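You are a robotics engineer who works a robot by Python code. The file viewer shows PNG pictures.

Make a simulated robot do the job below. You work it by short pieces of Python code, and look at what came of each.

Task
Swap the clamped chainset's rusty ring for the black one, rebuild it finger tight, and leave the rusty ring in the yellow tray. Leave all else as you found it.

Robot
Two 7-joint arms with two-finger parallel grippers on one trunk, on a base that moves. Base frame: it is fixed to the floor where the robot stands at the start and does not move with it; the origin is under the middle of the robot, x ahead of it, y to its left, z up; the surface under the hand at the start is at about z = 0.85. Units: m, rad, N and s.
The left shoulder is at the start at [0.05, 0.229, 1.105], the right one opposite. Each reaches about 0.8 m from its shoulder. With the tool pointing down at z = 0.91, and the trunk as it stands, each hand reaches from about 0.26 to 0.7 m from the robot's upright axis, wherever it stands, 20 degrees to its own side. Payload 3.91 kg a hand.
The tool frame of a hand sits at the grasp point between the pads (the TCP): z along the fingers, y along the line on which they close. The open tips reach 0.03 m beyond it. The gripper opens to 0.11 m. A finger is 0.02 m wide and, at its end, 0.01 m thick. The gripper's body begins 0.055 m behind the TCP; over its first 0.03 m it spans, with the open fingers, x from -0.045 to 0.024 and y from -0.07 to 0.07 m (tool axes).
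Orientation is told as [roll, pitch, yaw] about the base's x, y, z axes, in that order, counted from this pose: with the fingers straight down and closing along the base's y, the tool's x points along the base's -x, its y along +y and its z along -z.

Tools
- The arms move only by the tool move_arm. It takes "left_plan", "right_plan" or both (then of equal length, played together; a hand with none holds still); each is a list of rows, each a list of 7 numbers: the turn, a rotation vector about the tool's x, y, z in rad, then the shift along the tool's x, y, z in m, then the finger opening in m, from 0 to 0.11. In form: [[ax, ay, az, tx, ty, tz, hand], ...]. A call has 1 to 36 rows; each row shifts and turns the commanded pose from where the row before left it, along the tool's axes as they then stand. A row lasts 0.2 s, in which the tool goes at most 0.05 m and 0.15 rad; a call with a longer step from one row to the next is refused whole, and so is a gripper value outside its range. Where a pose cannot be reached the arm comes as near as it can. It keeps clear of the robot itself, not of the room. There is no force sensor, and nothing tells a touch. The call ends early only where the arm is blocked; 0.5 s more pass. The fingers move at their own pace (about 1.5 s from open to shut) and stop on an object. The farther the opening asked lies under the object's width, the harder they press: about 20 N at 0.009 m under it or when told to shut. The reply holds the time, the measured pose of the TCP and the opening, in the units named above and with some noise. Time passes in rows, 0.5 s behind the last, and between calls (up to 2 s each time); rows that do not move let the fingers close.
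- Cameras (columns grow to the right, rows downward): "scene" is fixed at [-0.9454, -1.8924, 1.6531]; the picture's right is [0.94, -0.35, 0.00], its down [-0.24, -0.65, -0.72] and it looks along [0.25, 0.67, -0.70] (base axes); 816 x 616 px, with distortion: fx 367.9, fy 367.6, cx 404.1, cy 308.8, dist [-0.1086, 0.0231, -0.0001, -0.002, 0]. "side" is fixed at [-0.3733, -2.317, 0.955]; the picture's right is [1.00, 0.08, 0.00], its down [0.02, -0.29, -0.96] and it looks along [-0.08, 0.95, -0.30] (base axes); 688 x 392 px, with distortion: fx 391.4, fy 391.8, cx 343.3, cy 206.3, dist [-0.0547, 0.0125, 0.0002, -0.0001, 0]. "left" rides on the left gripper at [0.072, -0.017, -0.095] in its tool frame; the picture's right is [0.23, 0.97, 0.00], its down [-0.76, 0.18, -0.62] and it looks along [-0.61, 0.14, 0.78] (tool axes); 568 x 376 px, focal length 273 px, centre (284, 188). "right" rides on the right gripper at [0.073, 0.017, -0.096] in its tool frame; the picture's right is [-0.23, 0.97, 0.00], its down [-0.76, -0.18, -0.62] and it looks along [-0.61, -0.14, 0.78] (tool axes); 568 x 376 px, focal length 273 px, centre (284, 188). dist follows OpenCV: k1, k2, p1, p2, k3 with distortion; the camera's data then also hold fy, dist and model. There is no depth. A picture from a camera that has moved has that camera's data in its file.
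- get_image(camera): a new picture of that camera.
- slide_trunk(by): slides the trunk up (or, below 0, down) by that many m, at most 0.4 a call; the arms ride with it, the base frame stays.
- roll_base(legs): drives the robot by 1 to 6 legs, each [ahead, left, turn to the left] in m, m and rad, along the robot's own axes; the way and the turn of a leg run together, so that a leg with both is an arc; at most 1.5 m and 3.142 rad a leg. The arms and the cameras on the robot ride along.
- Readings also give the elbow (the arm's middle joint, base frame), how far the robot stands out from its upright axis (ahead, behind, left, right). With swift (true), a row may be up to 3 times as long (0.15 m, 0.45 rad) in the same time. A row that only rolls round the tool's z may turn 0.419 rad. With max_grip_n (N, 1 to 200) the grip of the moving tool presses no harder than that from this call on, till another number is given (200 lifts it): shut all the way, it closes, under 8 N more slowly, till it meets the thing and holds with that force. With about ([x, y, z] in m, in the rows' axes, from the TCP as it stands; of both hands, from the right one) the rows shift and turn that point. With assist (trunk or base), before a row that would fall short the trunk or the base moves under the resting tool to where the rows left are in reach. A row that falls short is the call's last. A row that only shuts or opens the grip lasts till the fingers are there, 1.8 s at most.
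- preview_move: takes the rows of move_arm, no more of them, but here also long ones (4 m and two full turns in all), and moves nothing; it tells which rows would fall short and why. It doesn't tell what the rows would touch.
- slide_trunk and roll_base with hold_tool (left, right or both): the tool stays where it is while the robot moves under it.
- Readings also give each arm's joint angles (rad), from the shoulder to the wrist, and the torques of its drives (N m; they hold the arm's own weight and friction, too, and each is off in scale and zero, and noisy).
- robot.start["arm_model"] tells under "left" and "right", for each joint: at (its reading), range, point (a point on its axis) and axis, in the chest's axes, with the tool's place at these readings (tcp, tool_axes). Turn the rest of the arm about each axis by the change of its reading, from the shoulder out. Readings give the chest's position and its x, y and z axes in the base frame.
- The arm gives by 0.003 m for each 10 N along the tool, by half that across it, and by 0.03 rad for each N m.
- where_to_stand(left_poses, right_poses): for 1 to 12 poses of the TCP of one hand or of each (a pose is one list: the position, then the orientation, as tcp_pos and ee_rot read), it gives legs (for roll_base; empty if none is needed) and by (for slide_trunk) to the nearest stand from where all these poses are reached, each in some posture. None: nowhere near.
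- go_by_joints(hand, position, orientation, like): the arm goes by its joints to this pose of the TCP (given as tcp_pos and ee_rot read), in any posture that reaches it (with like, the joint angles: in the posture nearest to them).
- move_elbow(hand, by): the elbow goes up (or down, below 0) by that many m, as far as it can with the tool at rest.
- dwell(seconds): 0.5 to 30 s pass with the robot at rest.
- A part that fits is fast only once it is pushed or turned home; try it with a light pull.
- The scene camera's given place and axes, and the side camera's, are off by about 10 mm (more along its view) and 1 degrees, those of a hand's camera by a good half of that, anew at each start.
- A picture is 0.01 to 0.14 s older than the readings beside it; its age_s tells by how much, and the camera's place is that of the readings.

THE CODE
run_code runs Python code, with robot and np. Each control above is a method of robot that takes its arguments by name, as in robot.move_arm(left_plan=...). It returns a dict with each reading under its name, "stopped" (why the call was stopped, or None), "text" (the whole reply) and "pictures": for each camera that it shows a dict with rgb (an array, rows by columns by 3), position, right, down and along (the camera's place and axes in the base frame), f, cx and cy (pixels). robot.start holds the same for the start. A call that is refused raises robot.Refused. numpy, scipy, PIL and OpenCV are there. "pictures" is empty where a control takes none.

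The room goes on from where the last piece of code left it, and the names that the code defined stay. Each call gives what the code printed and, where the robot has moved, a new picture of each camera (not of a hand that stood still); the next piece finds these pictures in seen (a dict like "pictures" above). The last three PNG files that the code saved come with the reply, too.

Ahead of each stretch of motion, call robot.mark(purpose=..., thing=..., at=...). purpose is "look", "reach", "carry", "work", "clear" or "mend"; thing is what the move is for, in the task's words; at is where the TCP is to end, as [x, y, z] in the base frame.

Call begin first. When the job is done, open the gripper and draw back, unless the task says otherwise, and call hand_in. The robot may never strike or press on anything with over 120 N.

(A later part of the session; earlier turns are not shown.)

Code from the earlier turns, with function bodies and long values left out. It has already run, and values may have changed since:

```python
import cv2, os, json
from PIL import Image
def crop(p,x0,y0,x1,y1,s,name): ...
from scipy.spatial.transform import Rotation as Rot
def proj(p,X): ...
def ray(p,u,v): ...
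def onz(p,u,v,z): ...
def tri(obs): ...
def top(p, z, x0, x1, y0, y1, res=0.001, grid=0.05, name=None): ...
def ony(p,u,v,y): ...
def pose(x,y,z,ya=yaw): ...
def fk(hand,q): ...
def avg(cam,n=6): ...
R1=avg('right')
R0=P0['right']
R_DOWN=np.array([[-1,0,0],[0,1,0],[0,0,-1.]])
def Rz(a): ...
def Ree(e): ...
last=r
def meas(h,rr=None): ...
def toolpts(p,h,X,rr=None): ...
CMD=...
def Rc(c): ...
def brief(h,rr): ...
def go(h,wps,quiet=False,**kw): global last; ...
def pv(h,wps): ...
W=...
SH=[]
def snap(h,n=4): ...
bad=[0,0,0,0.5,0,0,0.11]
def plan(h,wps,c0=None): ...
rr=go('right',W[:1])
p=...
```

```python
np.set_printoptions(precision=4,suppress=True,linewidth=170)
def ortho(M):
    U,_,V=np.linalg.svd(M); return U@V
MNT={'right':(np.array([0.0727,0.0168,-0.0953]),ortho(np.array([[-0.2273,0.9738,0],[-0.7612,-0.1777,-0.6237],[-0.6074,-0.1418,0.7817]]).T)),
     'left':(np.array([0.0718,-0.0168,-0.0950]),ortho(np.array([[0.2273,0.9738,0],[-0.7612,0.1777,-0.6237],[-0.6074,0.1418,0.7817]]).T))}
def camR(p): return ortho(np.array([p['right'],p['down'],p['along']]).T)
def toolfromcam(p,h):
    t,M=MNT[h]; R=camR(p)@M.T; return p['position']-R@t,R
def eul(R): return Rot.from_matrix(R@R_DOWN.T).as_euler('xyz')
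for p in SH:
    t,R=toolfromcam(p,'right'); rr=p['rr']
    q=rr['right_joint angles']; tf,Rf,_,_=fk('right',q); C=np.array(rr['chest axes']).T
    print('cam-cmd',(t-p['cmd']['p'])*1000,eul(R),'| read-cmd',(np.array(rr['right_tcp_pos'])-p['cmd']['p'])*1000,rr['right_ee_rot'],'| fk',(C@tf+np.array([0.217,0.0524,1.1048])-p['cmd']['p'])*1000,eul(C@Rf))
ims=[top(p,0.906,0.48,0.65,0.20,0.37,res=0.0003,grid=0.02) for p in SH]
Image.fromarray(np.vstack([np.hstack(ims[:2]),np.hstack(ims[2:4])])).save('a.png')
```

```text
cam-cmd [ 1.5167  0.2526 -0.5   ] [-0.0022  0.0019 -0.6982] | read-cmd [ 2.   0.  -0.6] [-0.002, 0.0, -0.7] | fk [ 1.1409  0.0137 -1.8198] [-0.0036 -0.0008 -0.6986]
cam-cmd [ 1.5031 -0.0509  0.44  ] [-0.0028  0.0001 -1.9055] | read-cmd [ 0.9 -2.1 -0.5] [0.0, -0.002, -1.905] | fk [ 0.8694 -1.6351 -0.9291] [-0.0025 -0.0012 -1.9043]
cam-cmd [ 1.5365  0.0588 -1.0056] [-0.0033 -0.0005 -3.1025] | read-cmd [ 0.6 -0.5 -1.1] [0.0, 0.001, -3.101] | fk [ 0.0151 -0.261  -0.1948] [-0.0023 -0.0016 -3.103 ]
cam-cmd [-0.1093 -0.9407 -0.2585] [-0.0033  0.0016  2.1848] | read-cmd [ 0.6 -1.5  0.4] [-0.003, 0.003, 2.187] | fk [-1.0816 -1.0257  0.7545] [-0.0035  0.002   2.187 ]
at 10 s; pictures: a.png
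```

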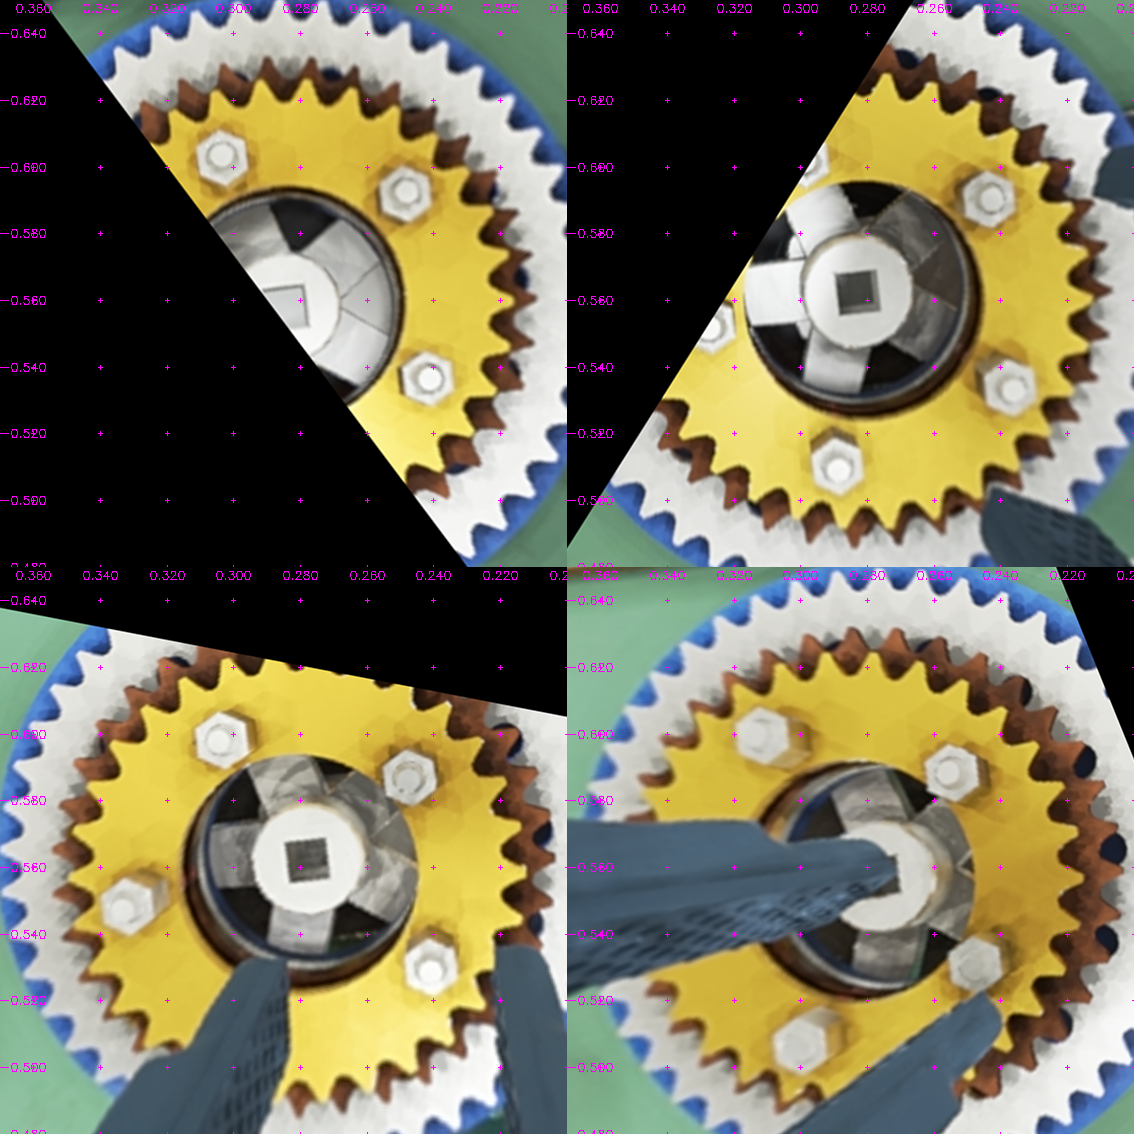

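```python
from scipy.optimize import least_squares
def sc(d,s,x0=0,y0=0): return {k:(x0+v[0]/s,y0+v[1]/s) for k,v in d.items()}
OBS=[(SH[0],sc(dict(A=(586,103),E=(752,204),D=(910,63),K1=(496,328),K2=(624,390),K3=(460,380),K4=(598,440),S1=(302,393),H1=(1142,257),H2=(1227,322)),2.5)),
(SH[1],sc(dict(B=(402,285),A=(610,404),E=(795,265),hub=(599,177),K1=(808,565),K3=(854,602),S1=(787,721)),3,60)),
(SH[2],sc(dict(D=(365,161),E=(654,166),C=(339,410),A=(730,412),hub=(544,308),K1=(1126,234),K3=(1288,158)),3,60)),
(SH[3],sc(dict(E=(463,309),D=(370,502),A=(739,381),B=(738,580)),3,60)),
(R1,sc(dict(H1=(560,289),H2=(517,503)),5,360)),
(R0,sc(dict(K1=(435,326),K3=(213,329),K4=(238,513),S1=(29,179),E=(848,422)),4,330))]
def mkcam(t,R,mt,mR):
    Q=R@mR; return dict(position=t+R@mt,right=Q[:,0],down=Q[:,1],along=Q[:,2],f=273.,cx=284.,cy=188.)
def mount(h,x): return MNT[h][0]+x[:3],Rot.from_rotvec(x[3:6]).as_matrix()@MNT[h][1]
names=sorted({k for _,d in OBS for k in d if sum(k in e for _,e in OBS)>1 or k=='C'})
X0={}
for k in names:
    o=[(p,*d[k]) for p,d in OBS if k in d]
    X0[k]=tri(o)[0] if len(o)>1 else onz(*o[0],0.917)
TP=[toolfromcam(p,'right') for p,_ in OBS]
def res(x):
    mt,mR=mount('right',x); out=[x[:3]/0.006,x[3:6]/0.01]
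    X=dict(zip(names,x[6:6+3*len(names)].reshape(-1,3))); D=x[6+3*len(names):].reshape(-1,6)
    for i,((p,d),(t,R),e) in enumerate(zip(OBS,TP,D)):
        c=mkcam(t+e[:3],Rot.from_rotvec(e[3:]).as_matrix()@R,mt,mR)
        out+= [e[:3]/(0.0006 if i<5 else 0.002),e[3:]/0.0015]
        for k in d:
            if k in X: out.append((proj(c,X[k])-d[k])/0.4)
    zs=np.array([X[k][2] for k in 'ABCDE']); out.append((zs-zs.mean())/0.0002)
    return np.concatenate(out)
x0=np.concatenate([np.zeros(6),np.concatenate([X0[k] for k in names]),np.zeros(6*len(OBS))])
s=least_squares(res,x0,x_scale=1e-3); x=s.x; sd=np.sqrt(np.diag(np.linalg.inv(s.jac.T@s.jac)))
print('cost',s.cost,len(s.fun),len(x),'mount',x[:6],sd[:6])
XB=dict(zip(names,x[6:6+3*len(names)].reshape(-1,3)))
for k in names: print(k,XB[k])
print(x[6+3*len(names):].reshape(-1,6)*1000)
MX={'right':x[:6].copy(),'left':np.zeros(6)}
def fing(h,p,w,box,s=8):
    c=mkcam(np.zeros(3),np.eye(3),*mount(h,MX[h]))
    x0,y0,x1,y1=box; im=cv2.resize(p['rgb'][y0:y1,x0:x1],None,fx=s,fy=s,interpolation=cv2.INTER_CUBIC)
    for sg in(-1,1):
        for X in[(0.01,sg*w/2,0.03),(-0.01,sg*w/2,0.03),(0.01,sg*(w/2+0.01),0.03),(0.01,sg*w/2,0.015),(-0.01,sg*w/2,0.015),(0.01,sg*w/2,0),(-0.01,sg*w/2,0)]:
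            u=(proj(c,X)-[x0,y0])*s; cv2.circle(im,tuple(u.round().astype(int)),2,(255,0,0),-1)
    return im
Image.fromarray(np.vstack([fing('right',SH[3],0.0301,(200,110,380,200),7),fing('right',SH[1],0.055,(200,110,380,200),7)])).save('a.png')
Image.fromarray(np.vstack([fing('right',SH[0],0.075,(150,90,450,210),4),fing('right',R1,0.1098,(150,90,450,210),4)])).save('b.png')
```

```text
cost 28.94017867276665 115 78 mount [-0.0008 -0.0029  0.0001 -0.0017 -0.0056  0.0039] [0.001  0.0006 0.006  0.0022 0.0033 0.0049]
A [0.5366 0.2433 0.9251]
B [0.5151 0.2901 0.9248]
C [0.5534 0.3264 0.9249]
D [0.5985 0.2999 0.9247]
E [0.5884 0.2492 0.9251]
H1 [0.7256 0.3098 0.8807]
H2 [0.7758 0.3148 0.881 ]
K1 [0.5474 0.1509 0.8961]
K3 [0.5461 0.0993 0.8643]
K4 [0.6124 0.1069 0.8641]
S1 [0.4915 0.0487 0.8622]
hub [0.5588 0.2816 0.9023]
[[ 0.1083  0.1283  0.2456 -0.0599  0.0901 -0.957 ]
 [ 0.1435 -0.0272 -0.6838  0.1143 -0.5447  2.7603]
 [-0.3933  0.2939  0.0333 -0.2053  0.2333 -0.1881]
 [ 0.153  -0.3089  0.5269  0.8545 -0.2787 -0.5029]
 [-0.0128 -0.0041  0.0034  0.0003 -0.0011  0.0314]
 [ 0.0133 -0.9095 -1.3934  0.2043  0.3432 -1.2158]]
at 10 s; pictures: a.png, b.png
```

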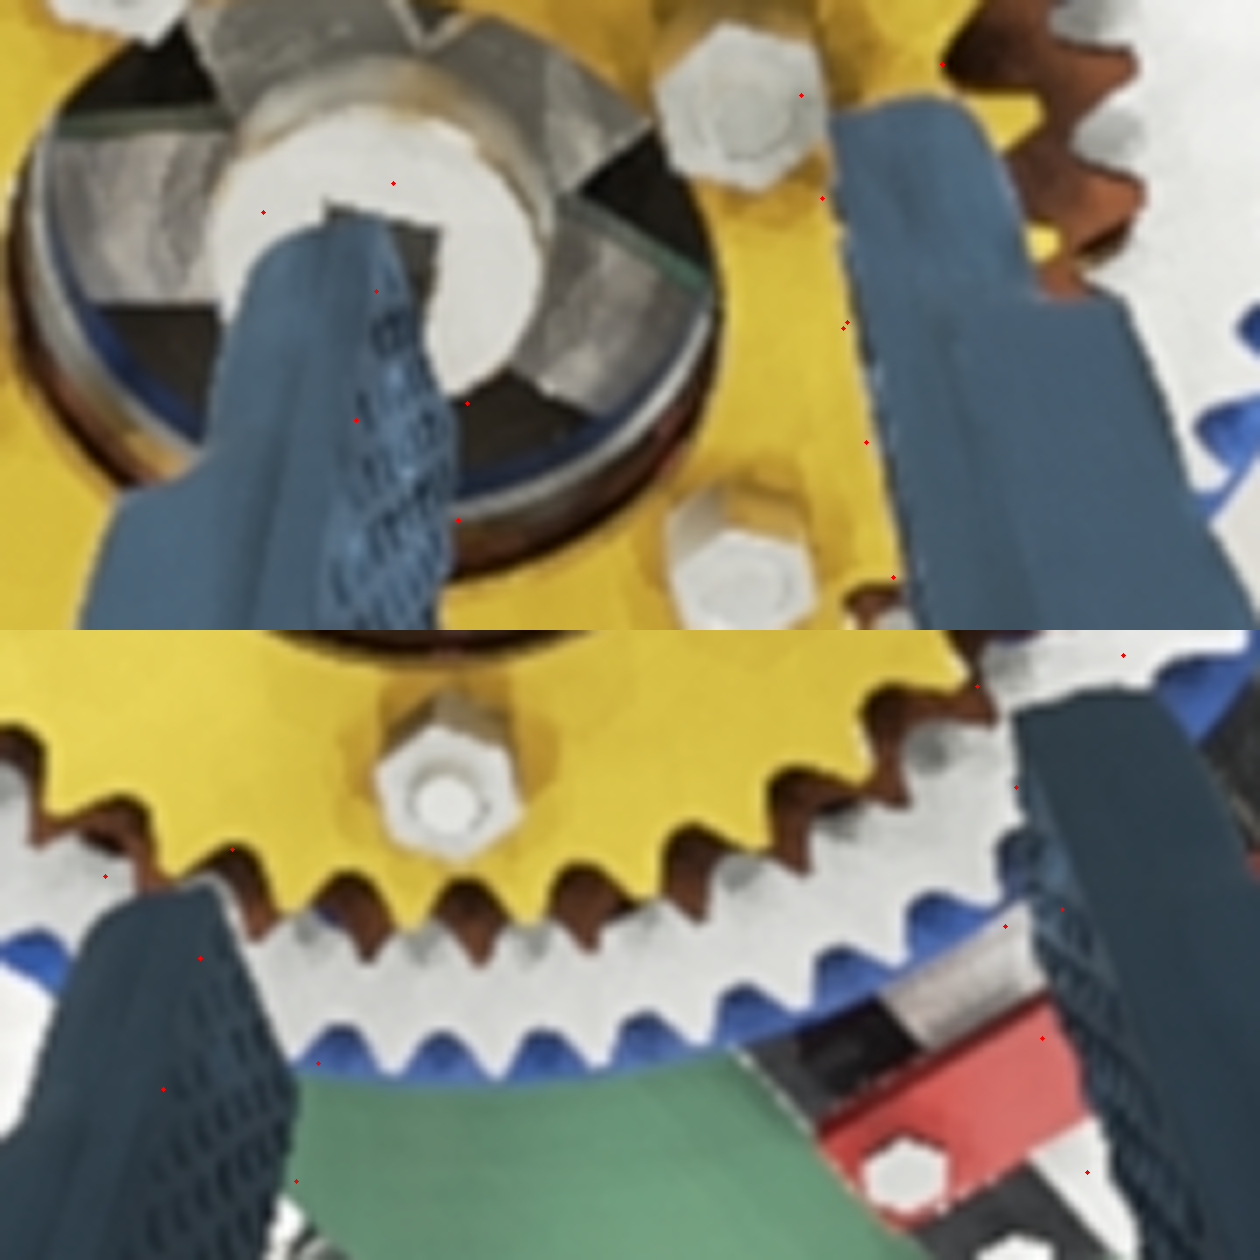

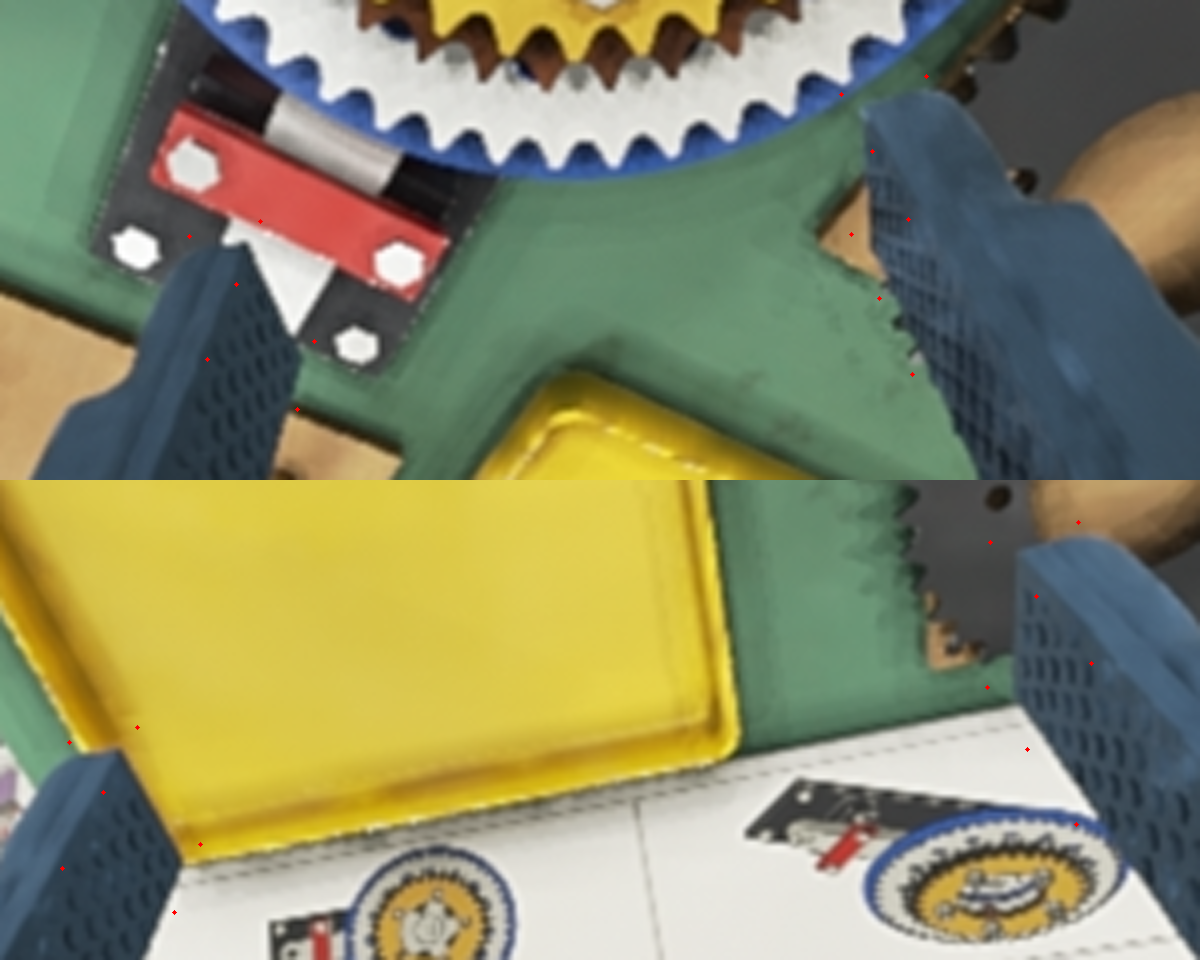

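```python
FO=[]
def addf(w,s,x0,y0,d):
    for (sx,sy),(u,v) in d.items(): FO.append((sx,sy,w,x0+u/s,y0+v/s))
addf(0.0301,7,200,110,{(1,-1):(385,218),(-1,-1):(459,425),(1,1):(830,118)})
addf(0.055,7,200,110,{(1,-1):(215,252),(-1,-1):(299,458),(1,1):(1012,83)})
addf(0.075,4,150,90,{(1,-1):(243,243),(-1,-1):(301,352),(1,1):(861,108),(-1,1):(871,243)})
addf(0.1098,4,150,90,{(1,-1):(121,270),(-1,-1):(183,380),(1,1):(1016,74),(-1,1):(1013,224)})
def fres(mx,hx,dy,h='right',FO_=None):
    c=mkcam(np.zeros(3),np.eye(3),*mount(h,mx))
    return np.concatenate([proj(c,[sx*hx,sy*(w/2+dy),0.03])-[u,v] for sx,sy,w,u,v in (FO_ or FO)])
s=least_squares(lambda x:np.concatenate([fres(x[:6],x[6],x[7])/0.4,x[:3]/0.008,x[3:6]/0.01]),np.r_[np.zeros(6),0.01,0],x_scale=1e-3)
print('fingers only',s.x,np.sqrt(np.diag(np.linalg.inv(s.jac.T@s.jac))),s.cost)
s=least_squares(lambda z:np.concatenate([res(z[:-2]),fres(z[:6],z[-2],z[-1])/0.4]),np.r_[x,0.01,0],x_scale=1e-3); z=s.x
print('joint',z[:6],z[-2:],np.sqrt(np.diag(np.linalg.inv(s.jac.T@s.jac)))[:6],s.cost); print(fres(z[:6],z[-2],z[-1]).reshape(-1,2).T)
XB=dict(zip(names,z[6:6+3*len(names)].reshape(-1,3)))
for k in names: print(k,XB[k])
D=z[6+3*len(names):-2].reshape(-1,6); print(D*1000)
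MX['right']=z[:6].copy()
def top(p,z,x0,x1,y0,y1,res=0.001,grid=0.05,name=None):
    xs=np.arange(x1,x0,-res); ys=np.arange(y1,y0,-res)
    XX,YY=np.meshgrid(xs,ys,indexing='ij')
    uv=(proj(p,np.stack([XX,YY,np.full_like(XX,z)],-1))-0.5).astype(np.float32)
    im=cv2.remap(p['rgb'],uv[...,0],uv[...,1],cv2.INTER_CUBIC)
    if grid:
        for x in np.arange(np.ceil(x0/grid)*grid,x1,grid):
            r=int(round((x1-x)/res)); cv2.putText(im,'%.3f'%x,(2,r+4),0,0.4,(255,0,255),1)
            for y in np.arange(np.ceil(y0/grid)*grid,y1,grid):
                c=int(round((y1-y)/res)); cv2.drawMarker(im,(c,r),(255,0,255),0,5,1)
        for y in np.arange(np.ceil(y0/grid)*grid,y1,grid):
            c=int(round((y1-y)/res)); cv2.putText(im,'%.3f'%y,(c-18,12),0,0.4,(255,0,255),1)
    if name: Image.fromarray(im).save(name)
    return im
def cal(p,h,e=np.zeros(6)):
    t,R=toolfromcam(p,h); c=mkcam(t+e[:3],Rot.from_rotvec(e[3:]).as_matrix()@R,*mount(h,MX[h])); c['rgb']=p['rgb']; return c
CS=[cal(p,'right',e) for (p,_),e in zip(OBS,D)]
ctr=np.mean([XB[k] for k in 'ABCDE'],0); print(ctr,[(np.linalg.norm(XB[k]-ctr).round(4),np.degrees(np.arctan2(*(XB[k]-ctr)[[1,0]])).round(1)) for k in 'ABCDE'])
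def polar(c,z,r0,r1,ct,dr=0.0002,na=1440):
    a=np.arange(na)*2*np.pi/na; r=np.arange(r1,r0,-dr); RR,AA=np.meshgrid(r,a,indexing='ij')
    uv=(proj(c,np.stack([ct[0]+RR*np.cos(AA),ct[1]+RR*np.sin(AA),np.full_like(RR,z)],-1))-0.5).astype(np.float32)
    return cv2.remap(c['rgb'],uv[...,0],uv[...,1],cv2.INTER_CUBIC)
Image.fromarray(np.vstack([polar(c,ctr[2]-0.012,0.025,0.075,ctr) for c in CS[:4]])).save('a.png')
Image.fromarray(np.vstack([polar(c,ctr[2]-0.03,0.065,0.11,ctr) for c in CS[:4]])).save('b.png')
```

```text
fingers only [-0.002  -0.0039  0.0057 -0.0033 -0.0041  0.0007  0.0094  0.0008] [0.0011 0.0007 0.0008 0.0044 0.0086 0.0026 0.0001 0.0001] 30.47997694981284
joint [-0.0019 -0.0037  0.0055 -0.0029 -0.0037  0.0011] [0.0094 0.0008] [0.0005 0.0003 0.0004 0.0019 0.0027 0.0017] 60.85742256950016
[[-0.5475 -0.7699 -0.4231 -0.0913 -0.0142 -0.2605  1.169   0.0713  0.5943 -0.2195  0.0132  0.0959  0.4642 -0.3265]
 [-0.1678  0.6251  0.527   0.0596  0.2432 -0.0554 -0.6995  1.0784  0.2072  0.4525 -0.695  -0.1439  0.4668 -1.7353]]
A [0.5369 0.2434 0.9216]
B [0.5155 0.2896 0.9212]
C [0.5533 0.3255 0.9214]
D [0.5979 0.2995 0.9211]
E [0.588  0.2493 0.9216]
H1 [0.7256 0.3099 0.875 ]
H2 [0.7759 0.315  0.8752]
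K1 [0.5476 0.1517 0.8922]
K3 [0.5465 0.1003 0.8603]
K4 [0.6124 0.108  0.86  ]
S1 [0.4923 0.0497 0.8578]
hub [0.5587 0.2812 0.8988]
[[-0.0692  0.529   0.1193  0.0538  0.2441 -1.1888]
 [ 0.3012 -0.0794 -0.7567  0.0518 -0.604   2.5869]
 [-0.3076  0.0059  0.0316 -0.1912  0.1105  0.0771]
 [ 0.057  -0.465   0.7069  0.8934 -0.2648 -0.517 ]
 [-0.0334 -0.0215 -0.0138 -0.0486  0.0341  0.0547]
 [ 0.5782  0.3442 -0.9689  0.4026  0.2927 -1.1575]]
[0.5583 0.2814 0.9214] [(np.float64(0.0437), np.float64(-119.4)), (np.float64(0.0436), np.float64(169.2)), (np.float64(0.0443), np.float64(96.5)), (np.float64(0.0435), np.float64(24.5)), (np.float64(0.0438), np.float64(-47.3))]
at 10 s; pictures: a.png, b.png
```

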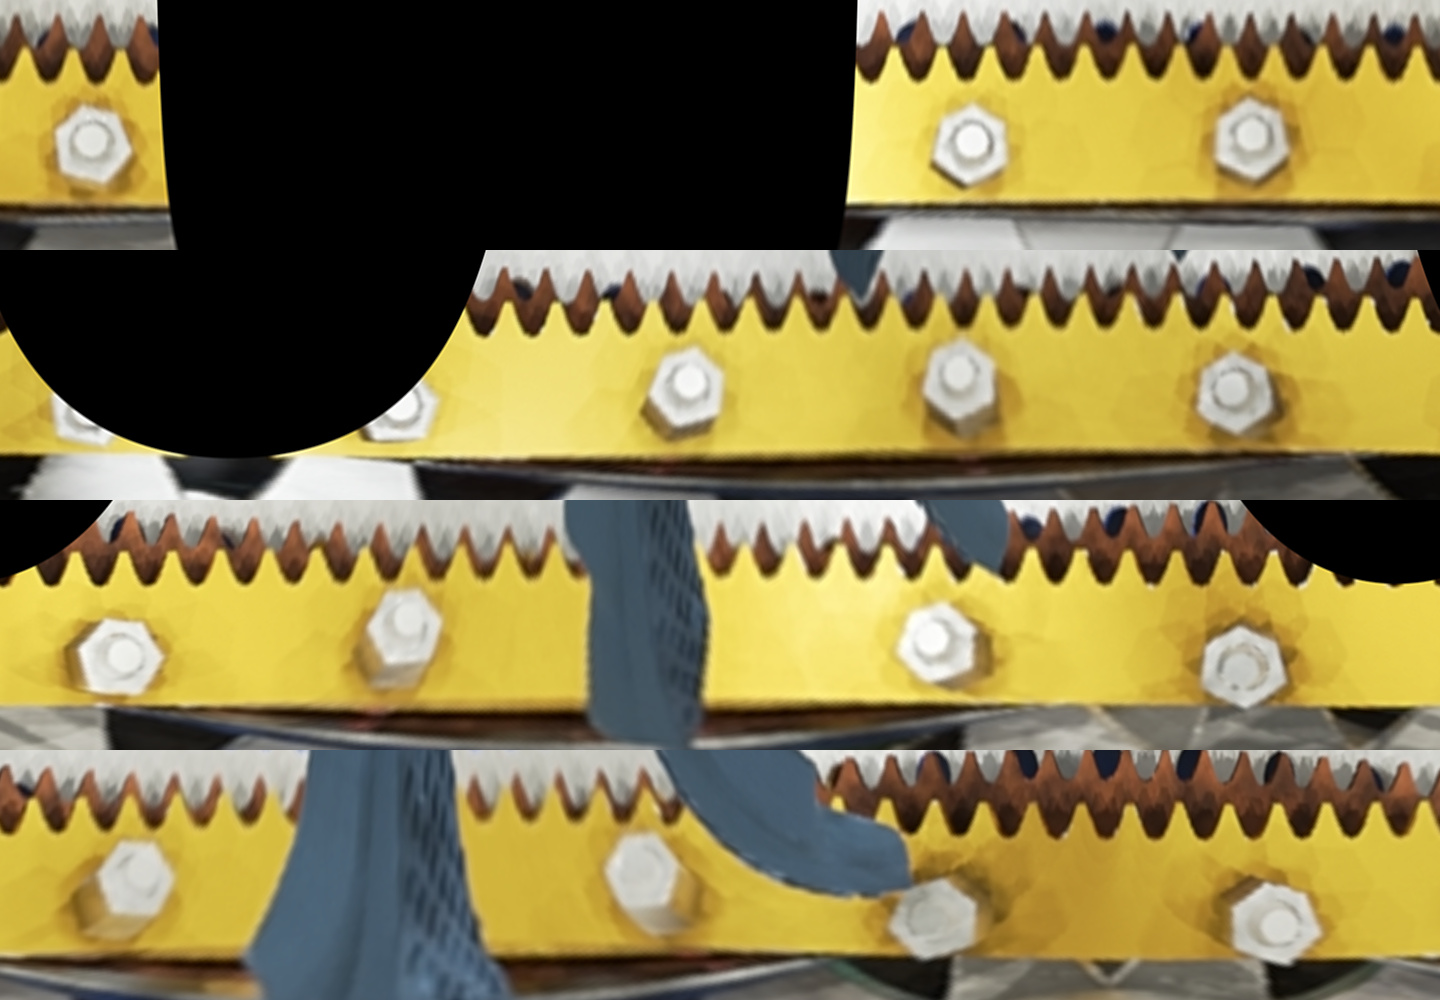

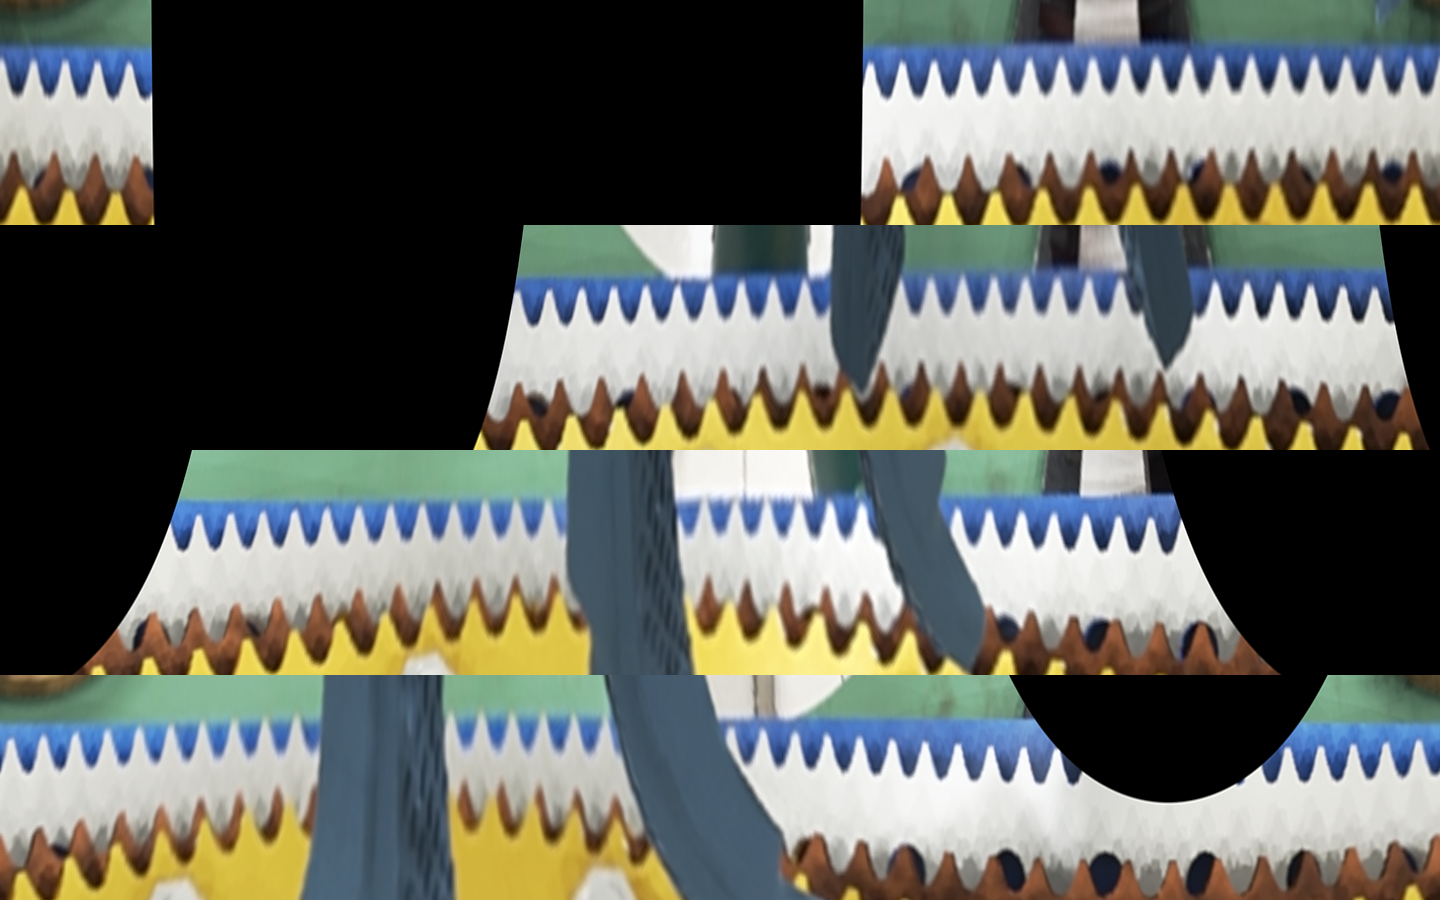

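```python
from scipy.ndimage import map_coordinates
def toothpts(N,ph,rt,rr_,a,pw,m=8):
    u=np.array([-0.42,-0.32,-0.22,-0.13,0.13,0.22,0.32,0.42,0.5])
    def f(u): return rr_+(rt-rr_)*np.clip((0.5-np.abs(u))/(0.5-a),0,None)**pw
    U=np.tile(u,N); k=np.repeat(np.arange(N),len(u))
    def P(U):
        th=ph+(k+U)*2*np.pi/N; r=f(np.where(U>0.5,1-U,U)); return np.stack([r*np.cos(th),r*np.sin(th)],-1)
    p=P(U); t=P(U+1e-3)-P(U-1e-3); t/=np.linalg.norm(t,axis=1)[:,None]
    return p,np.stack([t[:,1],-t[:,0]],-1)
def circpts(r,n,sg=1):
    a=np.arange(n)*2*np.pi/n; e=np.stack([np.cos(a),np.sin(a)],-1); return r*e,sg*e
def silh(c,p2,n2,ct,z,th):
    X=np.c_[p2+ct,np.full(len(p2),z)]
    facing=np.einsum('ij,ij->i',c['position'][:2]-X[:,:2],n2)>0
    X[facing,2]-=th
    T=np.c_[-n2[:,1],n2[:,0],np.zeros(len(n2))]; Nn=np.c_[n2,np.zeros(len(n2))]
    u=proj(c,X); t=proj(c,X+1e-4*T)-u; t/=np.linalg.norm(t,axis=1)[:,None]
    n=np.stack([t[:,1],-t[:,0]],-1); n*=np.sign(np.einsum('ij,ij->i',n,proj(c,X+1e-4*Nn)-u))[:,None]
    return u,n
def fmask(h,w,extra=None):
    c=mkcam(np.zeros(3),np.eye(3),*mount(h,MX[h])); m=np.zeros((376,568),np.uint8)
    for s_ in(-1,1):
        for (z0,z1,t0,t1) in[(0.031,0.005,0.0115,0.0115),(0.009,-0.05,0.017,0.026)]:
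            pts=[(x,s_*(w/2+y),z) for x in(-0.011,0.011) for y,z in[(0,z0),(t0,z0),(0,z1),(t1,z1)]]
            cv2.fillConvexPoly(m,cv2.convexHull(proj(c,pts).round().astype(np.int32)),1)
    poly=np.array([[0,285],[568,205],[568,376],[0,376]]) if h=='right' else np.array([[0,205],[568,285],[568,376],[0,376]])
    cv2.fillConvexPoly(m,poly,1)
    return cv2.dilate(m,np.ones((7,7),np.uint8))
def samp(im,U):
    return np.stack([map_coordinates(im[...,k],[U[...,1]-0.5,U[...,0]-0.5],order=1,mode='nearest') for k in range(3)],-1)
isyel=lambda c:(c[...,0]>120)&(c[...,1]>0.68*c[...,0])&(c[...,2]<0.62*c[...,1])
isblu=lambda c:(c[...,2]>1.3*c[...,0])&(c[...,2]>1.12*c[...,1])
iswht=lambda c:(c.min(-1)>120)&(c.max(-1)-c.min(-1)<32)
isgrn=lambda c:(c[...,1]>1.1*c[...,0])&(c[...,1]>1.05*c[...,2])
def findedge(im,mask,u,n,L,fin,fout,minc=40):
    s=np.linspace(-L,L,int(L*8)+1); U=u[:,None]+s[None,:,None]*n[:,None]
    ok=(U[...,0].min(1)>2)&(U[...,0].max(1)<566)&(U[...,1].min(1)>2)&(U[...,1].max(1)<374)
    ui=np.clip(u.astype(int),0,[567,375]); ok&=mask[ui[:,1],ui[:,0]]==0
    C=samp(im,U); ci=C[:,:2].mean(1); co=C[:,-2:].mean(1); d=co-ci; dn=np.linalg.norm(d,axis=1)
    ok&=(dn>minc)&fin(ci)&fout(co)
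    g=np.einsum('ijk,ik->ij',C-ci[:,None],d)/np.maximum(dn,1)[:,None]**2
    i=np.argmax(g>0.5,1); i=np.clip(i,1,len(s)-1); r=np.arange(len(i))
    off=s[i-1]+(0.5-g[r,i-1])/np.maximum(g[r,i]-g[r,i-1],1e-6)*(s[1]-s[0])
    ok&=np.abs(off)<L
    return u+np.clip(off,-L,L)[:,None]*n,ok
# model parameters
G=dict(sx=ctr[0],sy=ctr[1],sz=0.896,sph=np.radians(8.5),srt=0.0955,srr=0.0885,sa=0.06,sp=1.7,br=0.1005,bz=0.892,
       yx=ctr[0],yy=ctr[1],yz=0.9095,yph=np.radians(5.9),yrt=0.0665,yrr=0.059,ya=0.06,yp=1.7,yri=0.0338,sth=0.002,yth=0.002)
def contours(c,G,parts):
    out=[]
    for k in parts:
        if k=='s': out.append(silh(c,*toothpts(46,G['sph'],G['srt'],G['srr'],G['sa'],G['sp']),[G['sx'],G['sy']],G['sz'],G['sth']))
        if k=='b': out.append(silh(c,*circpts(G['br'],150),[G['sx'],G['sy']],G['bz'],0.003))
        if k=='y': out.append(silh(c,*toothpts(32,G['yph'],G['yrt'],G['yrr'],G['ya'],G['yp']),[G['yx'],G['yy']],G['yz'],G['yth']))
        if k=='i': out.append(silh(c,*circpts(G['yri'],100,-1),[G['yx'],G['yy']],G['yz'],G['yth']))
    return out
TEST={'s':(iswht,isblu),'b':(isblu,isgrn),'y':(isyel,lambda c:~isyel(c)),'i':(isyel,lambda c:~isyel(c))}
def edges(c,im,mask,G,parts,L):
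    return [findedge(im,mask,u,n,L,*TEST[k]) for k,(u,n) in zip(parts,contours(c,G,parts))]
def eres(c,G,parts,E):
    return np.concatenate([np.einsum('ij,ij->i',(e-u)[ok],n[ok]) for (u,n),(e,ok) in zip(contours(c,G,parts),E)])
def rob(r,s=0.35): return np.sign(r)*np.sqrt(np.log1p((r/s)**2))
def jointfit(shots,G,keys,D,parts,fitmount=True,Ls=(3,2.5,2,2),h='right'):
    G=dict(G); D=np.array(D); mx=MX[h].copy(); TPs=[toolfromcam(p,h) for p in shots]
    ims=[p['rgb'].astype(np.float32) for p in shots]; ms=[fmask(h,p['rr'][h+'_grip_width']) for p in shots]
    scl=np.array([30 if k in('sa','ya') else 300 if k in('sp','yp') else 10 if k.endswith('ph') else 1 for k in keys])*1e-3
    def cams(mx,D): return [mkcam(t+e[:3],Rot.from_rotvec(e[3:]).as_matrix()@R,*mount(h,mx)) for (t,R),e in zip(TPs,D)]
    for L in Ls:
        E=[edges(c,im,m,G,pa,L) for c,im,m,pa in zip(cams(mx,D),ims,ms,parts)]
        g0=np.array([G[k] for k in keys])
        def f(x):
            g=dict(G); g.update(zip(keys,x[:len(keys)]*scl)); m=x[len(keys):len(keys)+6]*1e-3; d=x[len(keys)+6:].reshape(-1,6)*1e-3
            o=[rob(eres(c,g,pa,e))*0.7 for c,e,pa in zip(cams(m,d),E,parts)]
            o+=[(d/np.array([.0006]*3+[.0015]*3)).ravel(),(x[:len(keys)]-g0/scl)/3]
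            o+=[fres(m,0.0094,0.0008,h,FO if h=='right' else FOL)/0.7,m[3:]/0.01] if fitmount else [(m-MX[h])/1e-6]
            return np.concatenate(o)
        s=least_squares(f,np.r_[g0/scl,mx*1e3,D.ravel()*1e3],diff_step=None,max_nfev=12); x=s.x
        G.update(zip(keys,x[:len(keys)]*scl)); mx=x[len(keys):len(keys)+6]*1e-3; D=x[len(keys)+6:].reshape(-1,6)*1e-3
        print(L,[[int(ok.sum()) for _,ok in e] for e in E],[float(np.median(np.abs(eres(c,G,pa,e))).round(2)) for c,e,pa in zip(cams(mx,D),E,parts)])
    return G,mx,D,cams(mx,D)
import time; t0=time.time()
G1,mx,D1,cs=jointfit(SH[:4],G,[k for k in G if k not in('sa','ya')],D[:4],['sbyi']*4)
print(time.time()-t0,{k:round(float(v),4) for k,v in G1.items()},mx,D1*1000,sep='\n')
def overlay(c,rgb,G,parts,box=(60,0,508,260),s=3):
    x0,y0,x1,y1=box; im=cv2.resize(rgb[y0:y1,x0:x1],None,fx=s,fy=s,interpolation=cv2.INTER_CUBIC)
    for u,n in contours(c,G,parts):
        for q in (u-[x0,y0])*s-0.5: cv2.circle(im,tuple(q.round().astype(int)),1,(255,0,0),-1)
    return im
Image.fromarray(overlay(cs[3],SH[3]['rgb'],G1,'sbyi')).save('a.png')
```

```text
3 [[134, 51, 57, 51], [35, 45, 68, 86], [50, 40, 54, 84], [114, 65, 55, 65]] [0.38, 0.29, 0.34, 0.31]
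2.5 [[150, 55, 51, 52], [69, 41, 73, 86], [85, 41, 39, 84], [107, 70, 84, 67]] [0.29, 0.3, 0.37, 0.31]
2 [[119, 54, 50, 52], [49, 44, 75, 78], [77, 41, 32, 84], [99, 71, 79, 66]] [0.2, 0.23, 0.25, 0.25]
2 [[108, 53, 50, 52], [48, 43, 73, 77], [71, 41, 42, 84], [96, 71, 79, 66]] [0.19, 0.22, 0.25, 0.21]
24.79901671409607
{'sx': 0.5582, 'sy': 0.2809, 'sz': 0.8986, 'sph': 0.1508, 'srt': 0.0923, 'srr': 0.0877, 'sa': 0.06, 'sp': 3.5601, 'br': 0.1007, 'bz': 0.8914, 'yx': 0.5584, 'yy': 0.2809, 'yz': 0.9123, 'yph': 0.097, 'yrt': 0.0629, 'yrr': 0.0577, 'ya': 0.06, 'yp': 4.7039, 'yri': 0.0341, 'sth': 0.0099, 'yth': 0.0031}
[-0.0022 -0.0033  0.0055 -0.0005 -0.0021  0.0026]
[[ 0.0733  0.7391  0.0786  0.5312  0.5089  1.4241]
 [ 0.0648 -0.1437 -0.7477  0.0915  0.8944  0.2297]
 [-0.5407 -0.1463  0.3353 -0.2593 -0.0018 -1.3427]
 [ 0.3996 -0.4377  0.3001 -0.0037  0.8338 -0.4867]]
at 10 s; pictures: a.png
```

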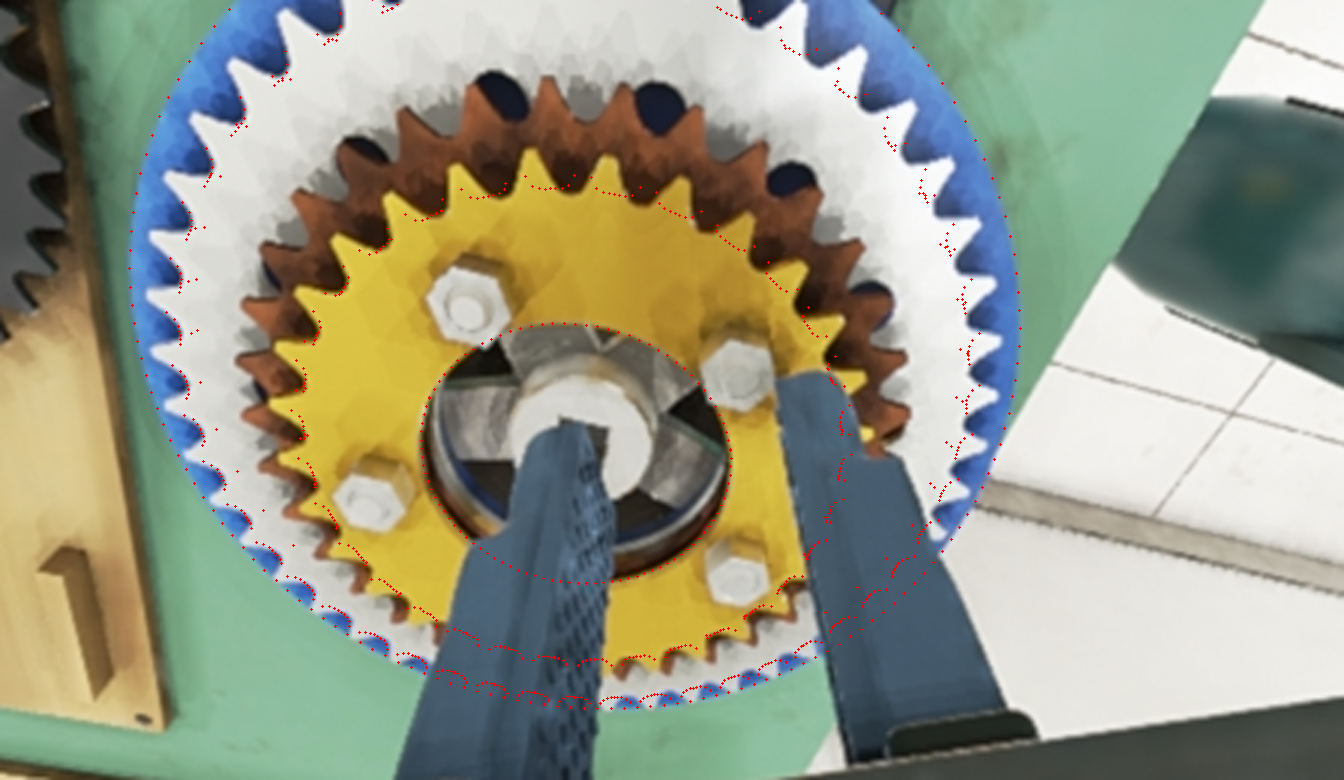

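```python
def fourier(cs_,rgbs,z,r,ct,chan,masks):
    acc=0
    a=np.arange(2880)*2*np.pi/2880
    for c,rgb,m in zip(cs_,rgbs,masks):
        U=proj(c,np.stack([ct[0]+r*np.cos(a),ct[1]+r*np.sin(a),np.full_like(a,z)],-1))
        ok=(U[:,0]>1)&(U[:,0]<567)&(U[:,1]>1)&(U[:,1]<375); ui=np.clip(U.astype(int),0,[567,375]); ok&=m[ui[:,1],ui[:,0]]==0
        v=chan(samp(rgb.astype(np.float32),U)); v=np.where(ok,v-v[ok].mean(),0); acc=acc+np.fft.rfft(v)
    k=np.argsort(-np.abs(acc[20:70]))[:3]+20
    return [(int(n),round(float(np.abs(acc[n]))),round(float(np.degrees(-np.angle(acc[n])/n)),2)) for n in k]
rg=[p['rgb'] for p in SH[:4]]; ms=[fmask('right',p['rr']['right_grip_width']) for p in SH[:4]]
for z in(0.909,0.911,0.913): print('yellow',z,fourier(cs,rg,z,0.061,ctr,lambda c:c[:,1]-c[:,2],ms))
for z in(0.894,0.896,0.898): print('silver',z,fourier(cs,rg,z,0.092,ctr,lambda c:c[:,0],ms))
for z in(0.901,0.903,0.905): print('rust',z,fourier(cs,rg,z,0.069,ctr,lambda c:-c[:,2],ms))
```

```text
yellow 0.909 [(30, 190757, -5.41), (29, 76456, -4.15), (31, 40937, 3.76)]
yellow 0.911 [(30, 217958, -5.5), (31, 61504, 4.15), (29, 55023, -4.04)]
yellow 0.913 [(30, 206570, -5.57), (31, 89246, 4.31), (60, 34294, 0.39)]
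silver 0.894 [(45, 283952, 0.6), (44, 103264, 1.92), (46, 53108, -2.13)]
silver 0.896 [(45, 318385, 0.57), (44, 72187, 2.28), (46, 71767, -1.45)]
silver 0.898 [(45, 285528, 0.56), (46, 108150, -1.07), (44, 52724, 2.91)]
rust 0.901 [(35, 50944, 4.44), (36, 31534, 1.38), (50, 26447, 3.1)]
rust 0.903 [(35, 88238, 4.14), (50, 39542, 2.96), (20, 37595, 6.64)]
rust 0.905 [(35, 112985, 3.95), (20, 39839, 6.34), (36, 35458, 1.49)]
at 10 s; pictures: none, as the robot has not moved
```

```python
def contours(c,G,parts):
    out=[]
    for k in parts:
        if k=='s': out.append(silh(c,*toothpts(45,G['sph'],G['srt'],G['srr'],G['sa'],G['sp']),[G['sx'],G['sy']],G['sz'],G['sth']))
        if k=='b': out.append(silh(c,*circpts(G['br'],150),[G['sx'],G['sy']],G['bz'],0.003))
        if k=='y': out.append(silh(c,*toothpts(30,G['yph'],G['yrt'],G['yrr'],G['ya'],G['yp']),[G['yx'],G['yy']],G['yz'],G['yth']))
        if k=='i': out.append(silh(c,*circpts(G['yri'],100,-1),[G['yx'],G['yy']],G['yz'],G['yth']))
    return out
G.update(sph=np.radians(0.57),yph=np.radians(6.5),yz=0.9115,yrt=0.065,yrr=0.0578,sx=0.5583,sy=0.2810,yx=0.5583,yy=0.2810)
G1,mx,D1,cs=jointfit(SH[:4],G,[k for k in G if k not in('sa','ya')],D1,['sbyi']*4)
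print({k:round(float(v),4) for k,v in G1.items()},mx,D1*1000,sep='\n')
Image.fromarray(overlay(cs[3],SH[3]['rgb'],G1,'sbyi')).save('a.png')
for c,p in zip(cs,SH): c['rgb']=p['rgb']
ST={k:np.array([G1['sx']+0.0438*np.cos(G1['sph']+np.radians(a)),G1['sy']+0.0438*np.sin(G1['sph']+np.radians(a))]) for k,a in zip('DCBAE',[24,96,168,240,312])}
print(ST)
for k in 'ABCDE':
    o=[(c,*d[k]) for c,(p,d) in zip(cs,OBS) if k in d]
    if len(o)>1: print(k,tri(o))
def tile(c,xy,z,half=0.013,res=0.0001):
    im=top(c,z,xy[0]-half,xy[0]+half,xy[1]-half,xy[1]+half,res=res,grid=0); n=int(round(2*half/res)); im=np.ascontiguousarray(im[:n,:n]); cv2.drawMarker(im,(n//2,n//2),(255,0,0),0,8,1); return im
Image.fromarray(np.vstack([np.hstack([tile(c,ST[k],0.9195) for k in 'ABCDE']) for c in cs])).save('b.png')
```

```text
3 [[204, 52, 138, 52], [193, 44, 177, 86], [210, 41, 191, 84], [243, 69, 175, 67]] [0.08, 0.1, 0.12, 0.13]
2.5 [[203, 56, 138, 52], [195, 41, 176, 87], [207, 39, 191, 83], [237, 69, 177, 66]] [0.07, 0.1, 0.11, 0.13]
2 [[204, 56, 139, 52], [195, 42, 177, 77], [209, 39, 196, 82], [238, 70, 179, 66]] [0.07, 0.09, 0.11, 0.13]
2 [[204, 56, 139, 52], [195, 42, 177, 76], [209, 39, 196, 82], [238, 70, 179, 66]] [0.06, 0.09, 0.11, 0.13]
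{'sx': 0.5584, 'sy': 0.2813, 'sz': 0.8967, 'sph': 0.0108, 'srt': 0.0963, 'srr': 0.0884, 'sa': 0.06, 'sp': 2.203, 'br': 0.1012, 'bz': 0.8904, 'yx': 0.5584, 'yy': 0.2812, 'yz': 0.9117, 'yph': 0.1157, 'yrt': 0.0656, 'yrr': 0.0577, 'ya': 0.06, 'yp': 2.2229, 'yri': 0.0339, 'sth': 0.0004, 'yth': 0.0011}
[-0.0027 -0.0036  0.0052 -0.002   0.0021  0.0017]
[[ 0.081   0.5095  0.1848  1.1503 -0.3018 -4.0011]
 [-0.0009 -0.1955 -0.7402  0.5717 -0.0091  5.0065]
 [-0.4612  0.0455  0.2328  0.4402 -0.3117  2.1382]
 [ 0.3832 -0.3588  0.3266  1.2416  0.4126 -3.2677]]
{'D': array([0.5982, 0.2995]), 'C': array([0.5534, 0.3248]), 'B': array([0.5155, 0.2899]), 'A': array([0.5369, 0.2431]), 'E': array([0.5881, 0.249 ])}
A (array([0.5369, 0.2435, 0.9218]), [array([-0. ,  0.1]), array([ 0.2, -0.2]), array([-0.2,  0.3]), array([ 0.2, -0.1])])
B (array([0.5153, 0.2897, 0.9202]), [array([ 1. , -0.6]), array([0.9, 0.6])])
D (array([0.5982, 0.3   , 0.9196]), [array([-0.4, -0.3]), array([ 0.4, -0.8]), array([-0.2,  0.6])])
E (array([0.588 , 0.2493, 0.9218]), [array([0.5, 0.3]), array([ 0.2, -0.1]), array([ 0.3, -0.6]), array([1.4, 0.8])])
at 10 s; pictures: a.png, b.png
```

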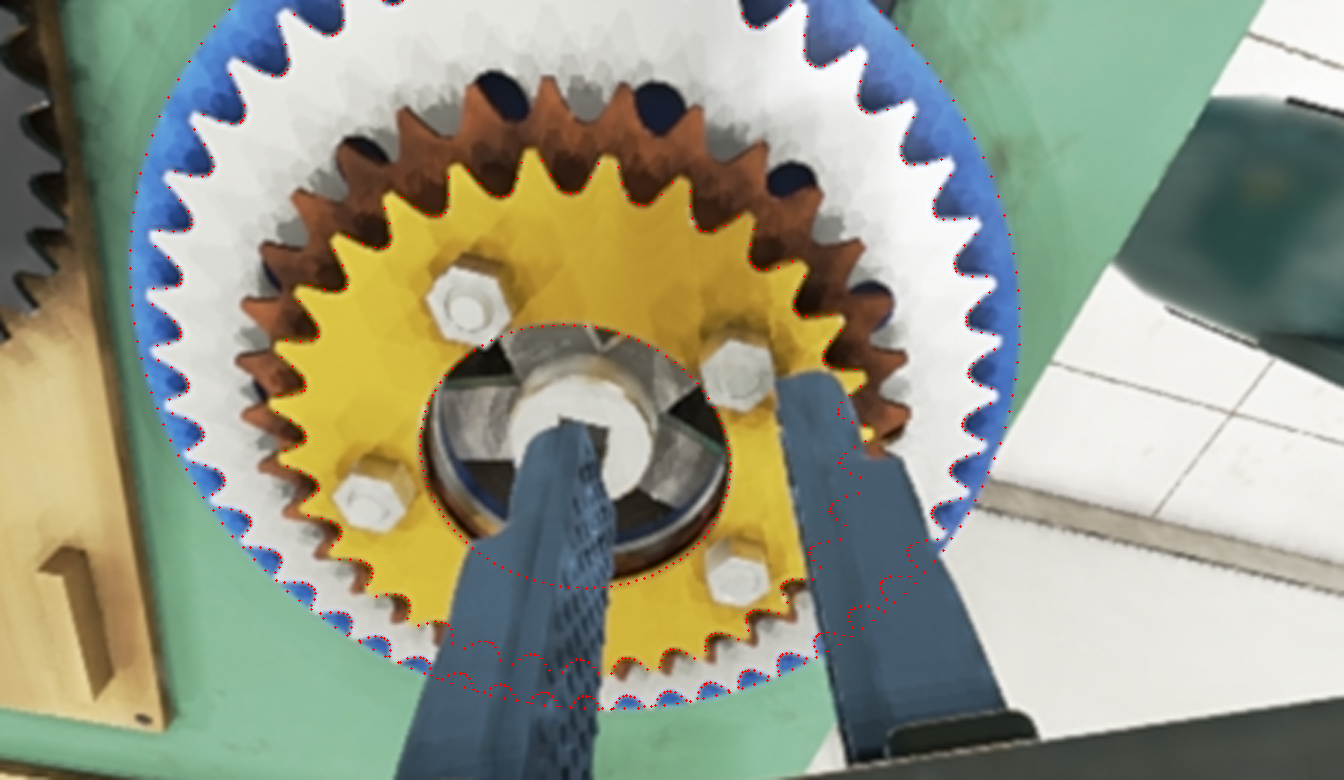

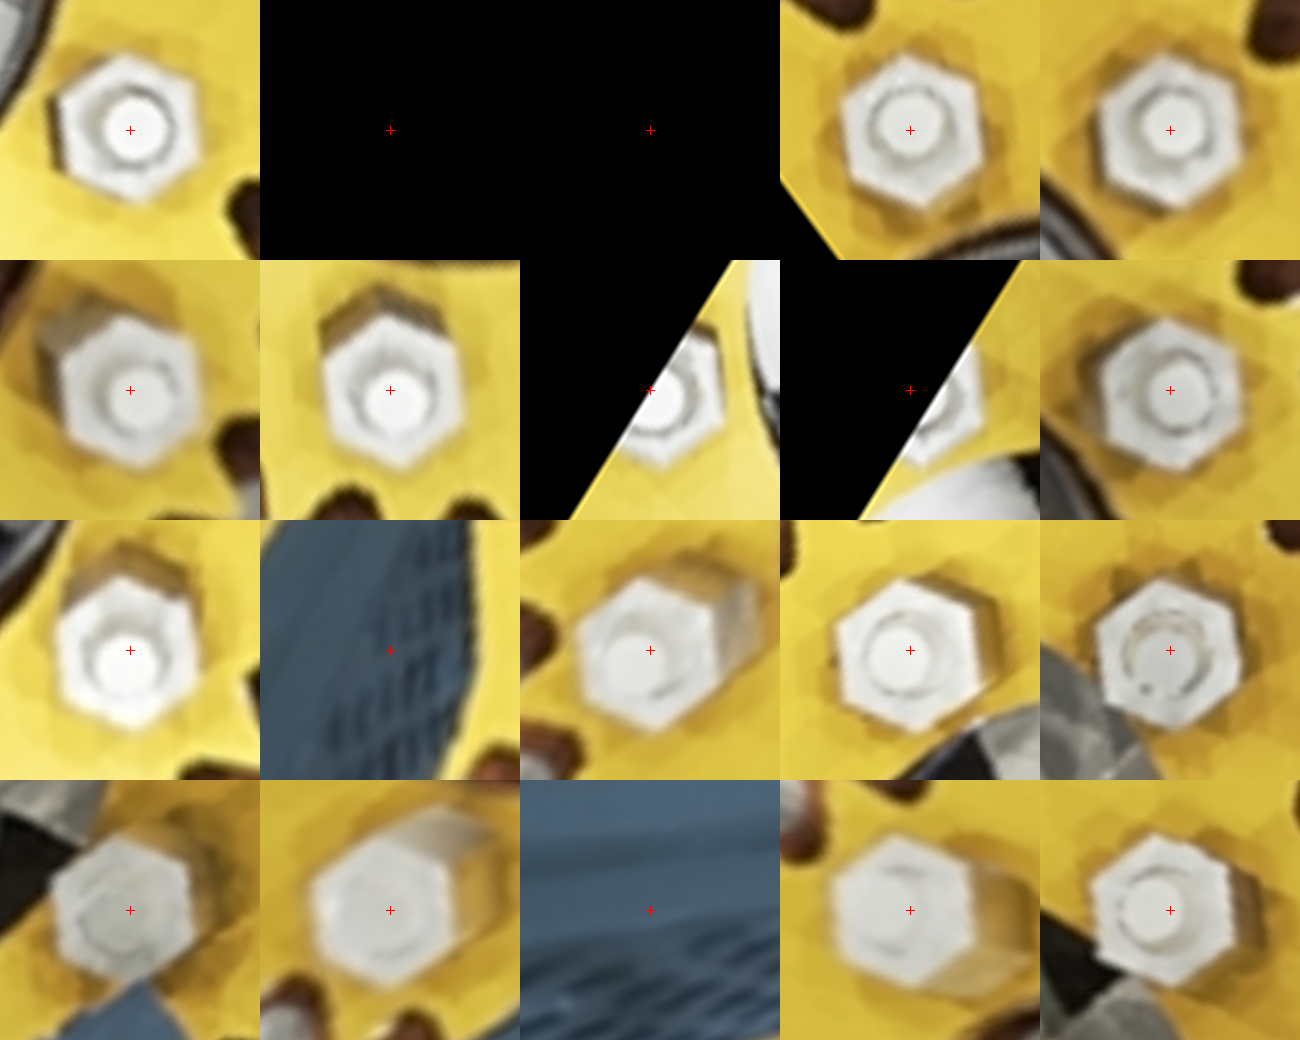

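```python
G=dict(G1); MX['right']=mx.copy()
def toolfromvis(c,h):
    mt,mR=mount(h,MX[h]); R=camR(c)@mR.T; return c['position']-R@mt,R
def relrot(R,cmd): return Rot.from_matrix(R@Rc(cmd).T).as_rotvec()
for c,p in zip(cs,SH):
    t,R=toolfromvis(c,'right'); print((t-p['cmd']['p'])*1000,relrot(R,p['cmd'])*1000)
def handeye(cams,cmds,h,FO_):
    def f(x):
        mt,mR=mount(h,x[:6]); o=[]
        for c,cm in zip(cams,cmds):
            R=camR(c)@mR.T; t=c['position']-R@mt
            o+=[(t-cm['p']-x[6:9])/0.0003,(relrot(R,cm)-x[9:12])/0.001]
        o+=[fres(x[:6],0.0094,0.0008,h,FO_)/0.7,x[6:9]/0.002,x[9:12]/0.005]
        return np.concatenate(o)
    s=least_squares(f,np.r_[MX[h],np.zeros(6)],x_scale=1e-3); 
    return s.x,s.fun[:6*len(cams)].reshape(-1,6)*[.3,.3,.3,1,1,1]
x,r_=handeye(cs,[p['cmd'] for p in SH[:4]],'right',FO); print(x*1000); print(r_)
```

```text
[ 1.5978  0.7621 -0.3152] [ 0.6885  2.5583 -2.1847]
[ 1.5022 -0.2464 -0.3002] [ 1.5782  2.6167 -0.468 ]
[ 1.0753  0.1043 -0.7728] [ 3.7372  0.3495 -0.3454]
[ 0.2739 -1.2995  0.0681] [ 1.8598 -3.2303 -1.6255]
[-2.6387 -2.977   4.9728  0.6924  2.6905  3.0971  1.0187 -0.1158 -0.5253  1.0681  0.1921  0.2663]
[[ 0.4924  0.597   0.0112  1.2953  0.162  -1.0289]
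 [ 0.1899 -0.1523  0.0269 -0.9337  0.0644  0.6908]
 [-0.0702  0.4861 -0.4454 -0.0533  0.6472  0.8148]
 [-0.5892 -0.9335  0.3954 -0.2656 -0.866  -0.466 ]]
at 10 s; pictures: none, as the robot has not moved
```

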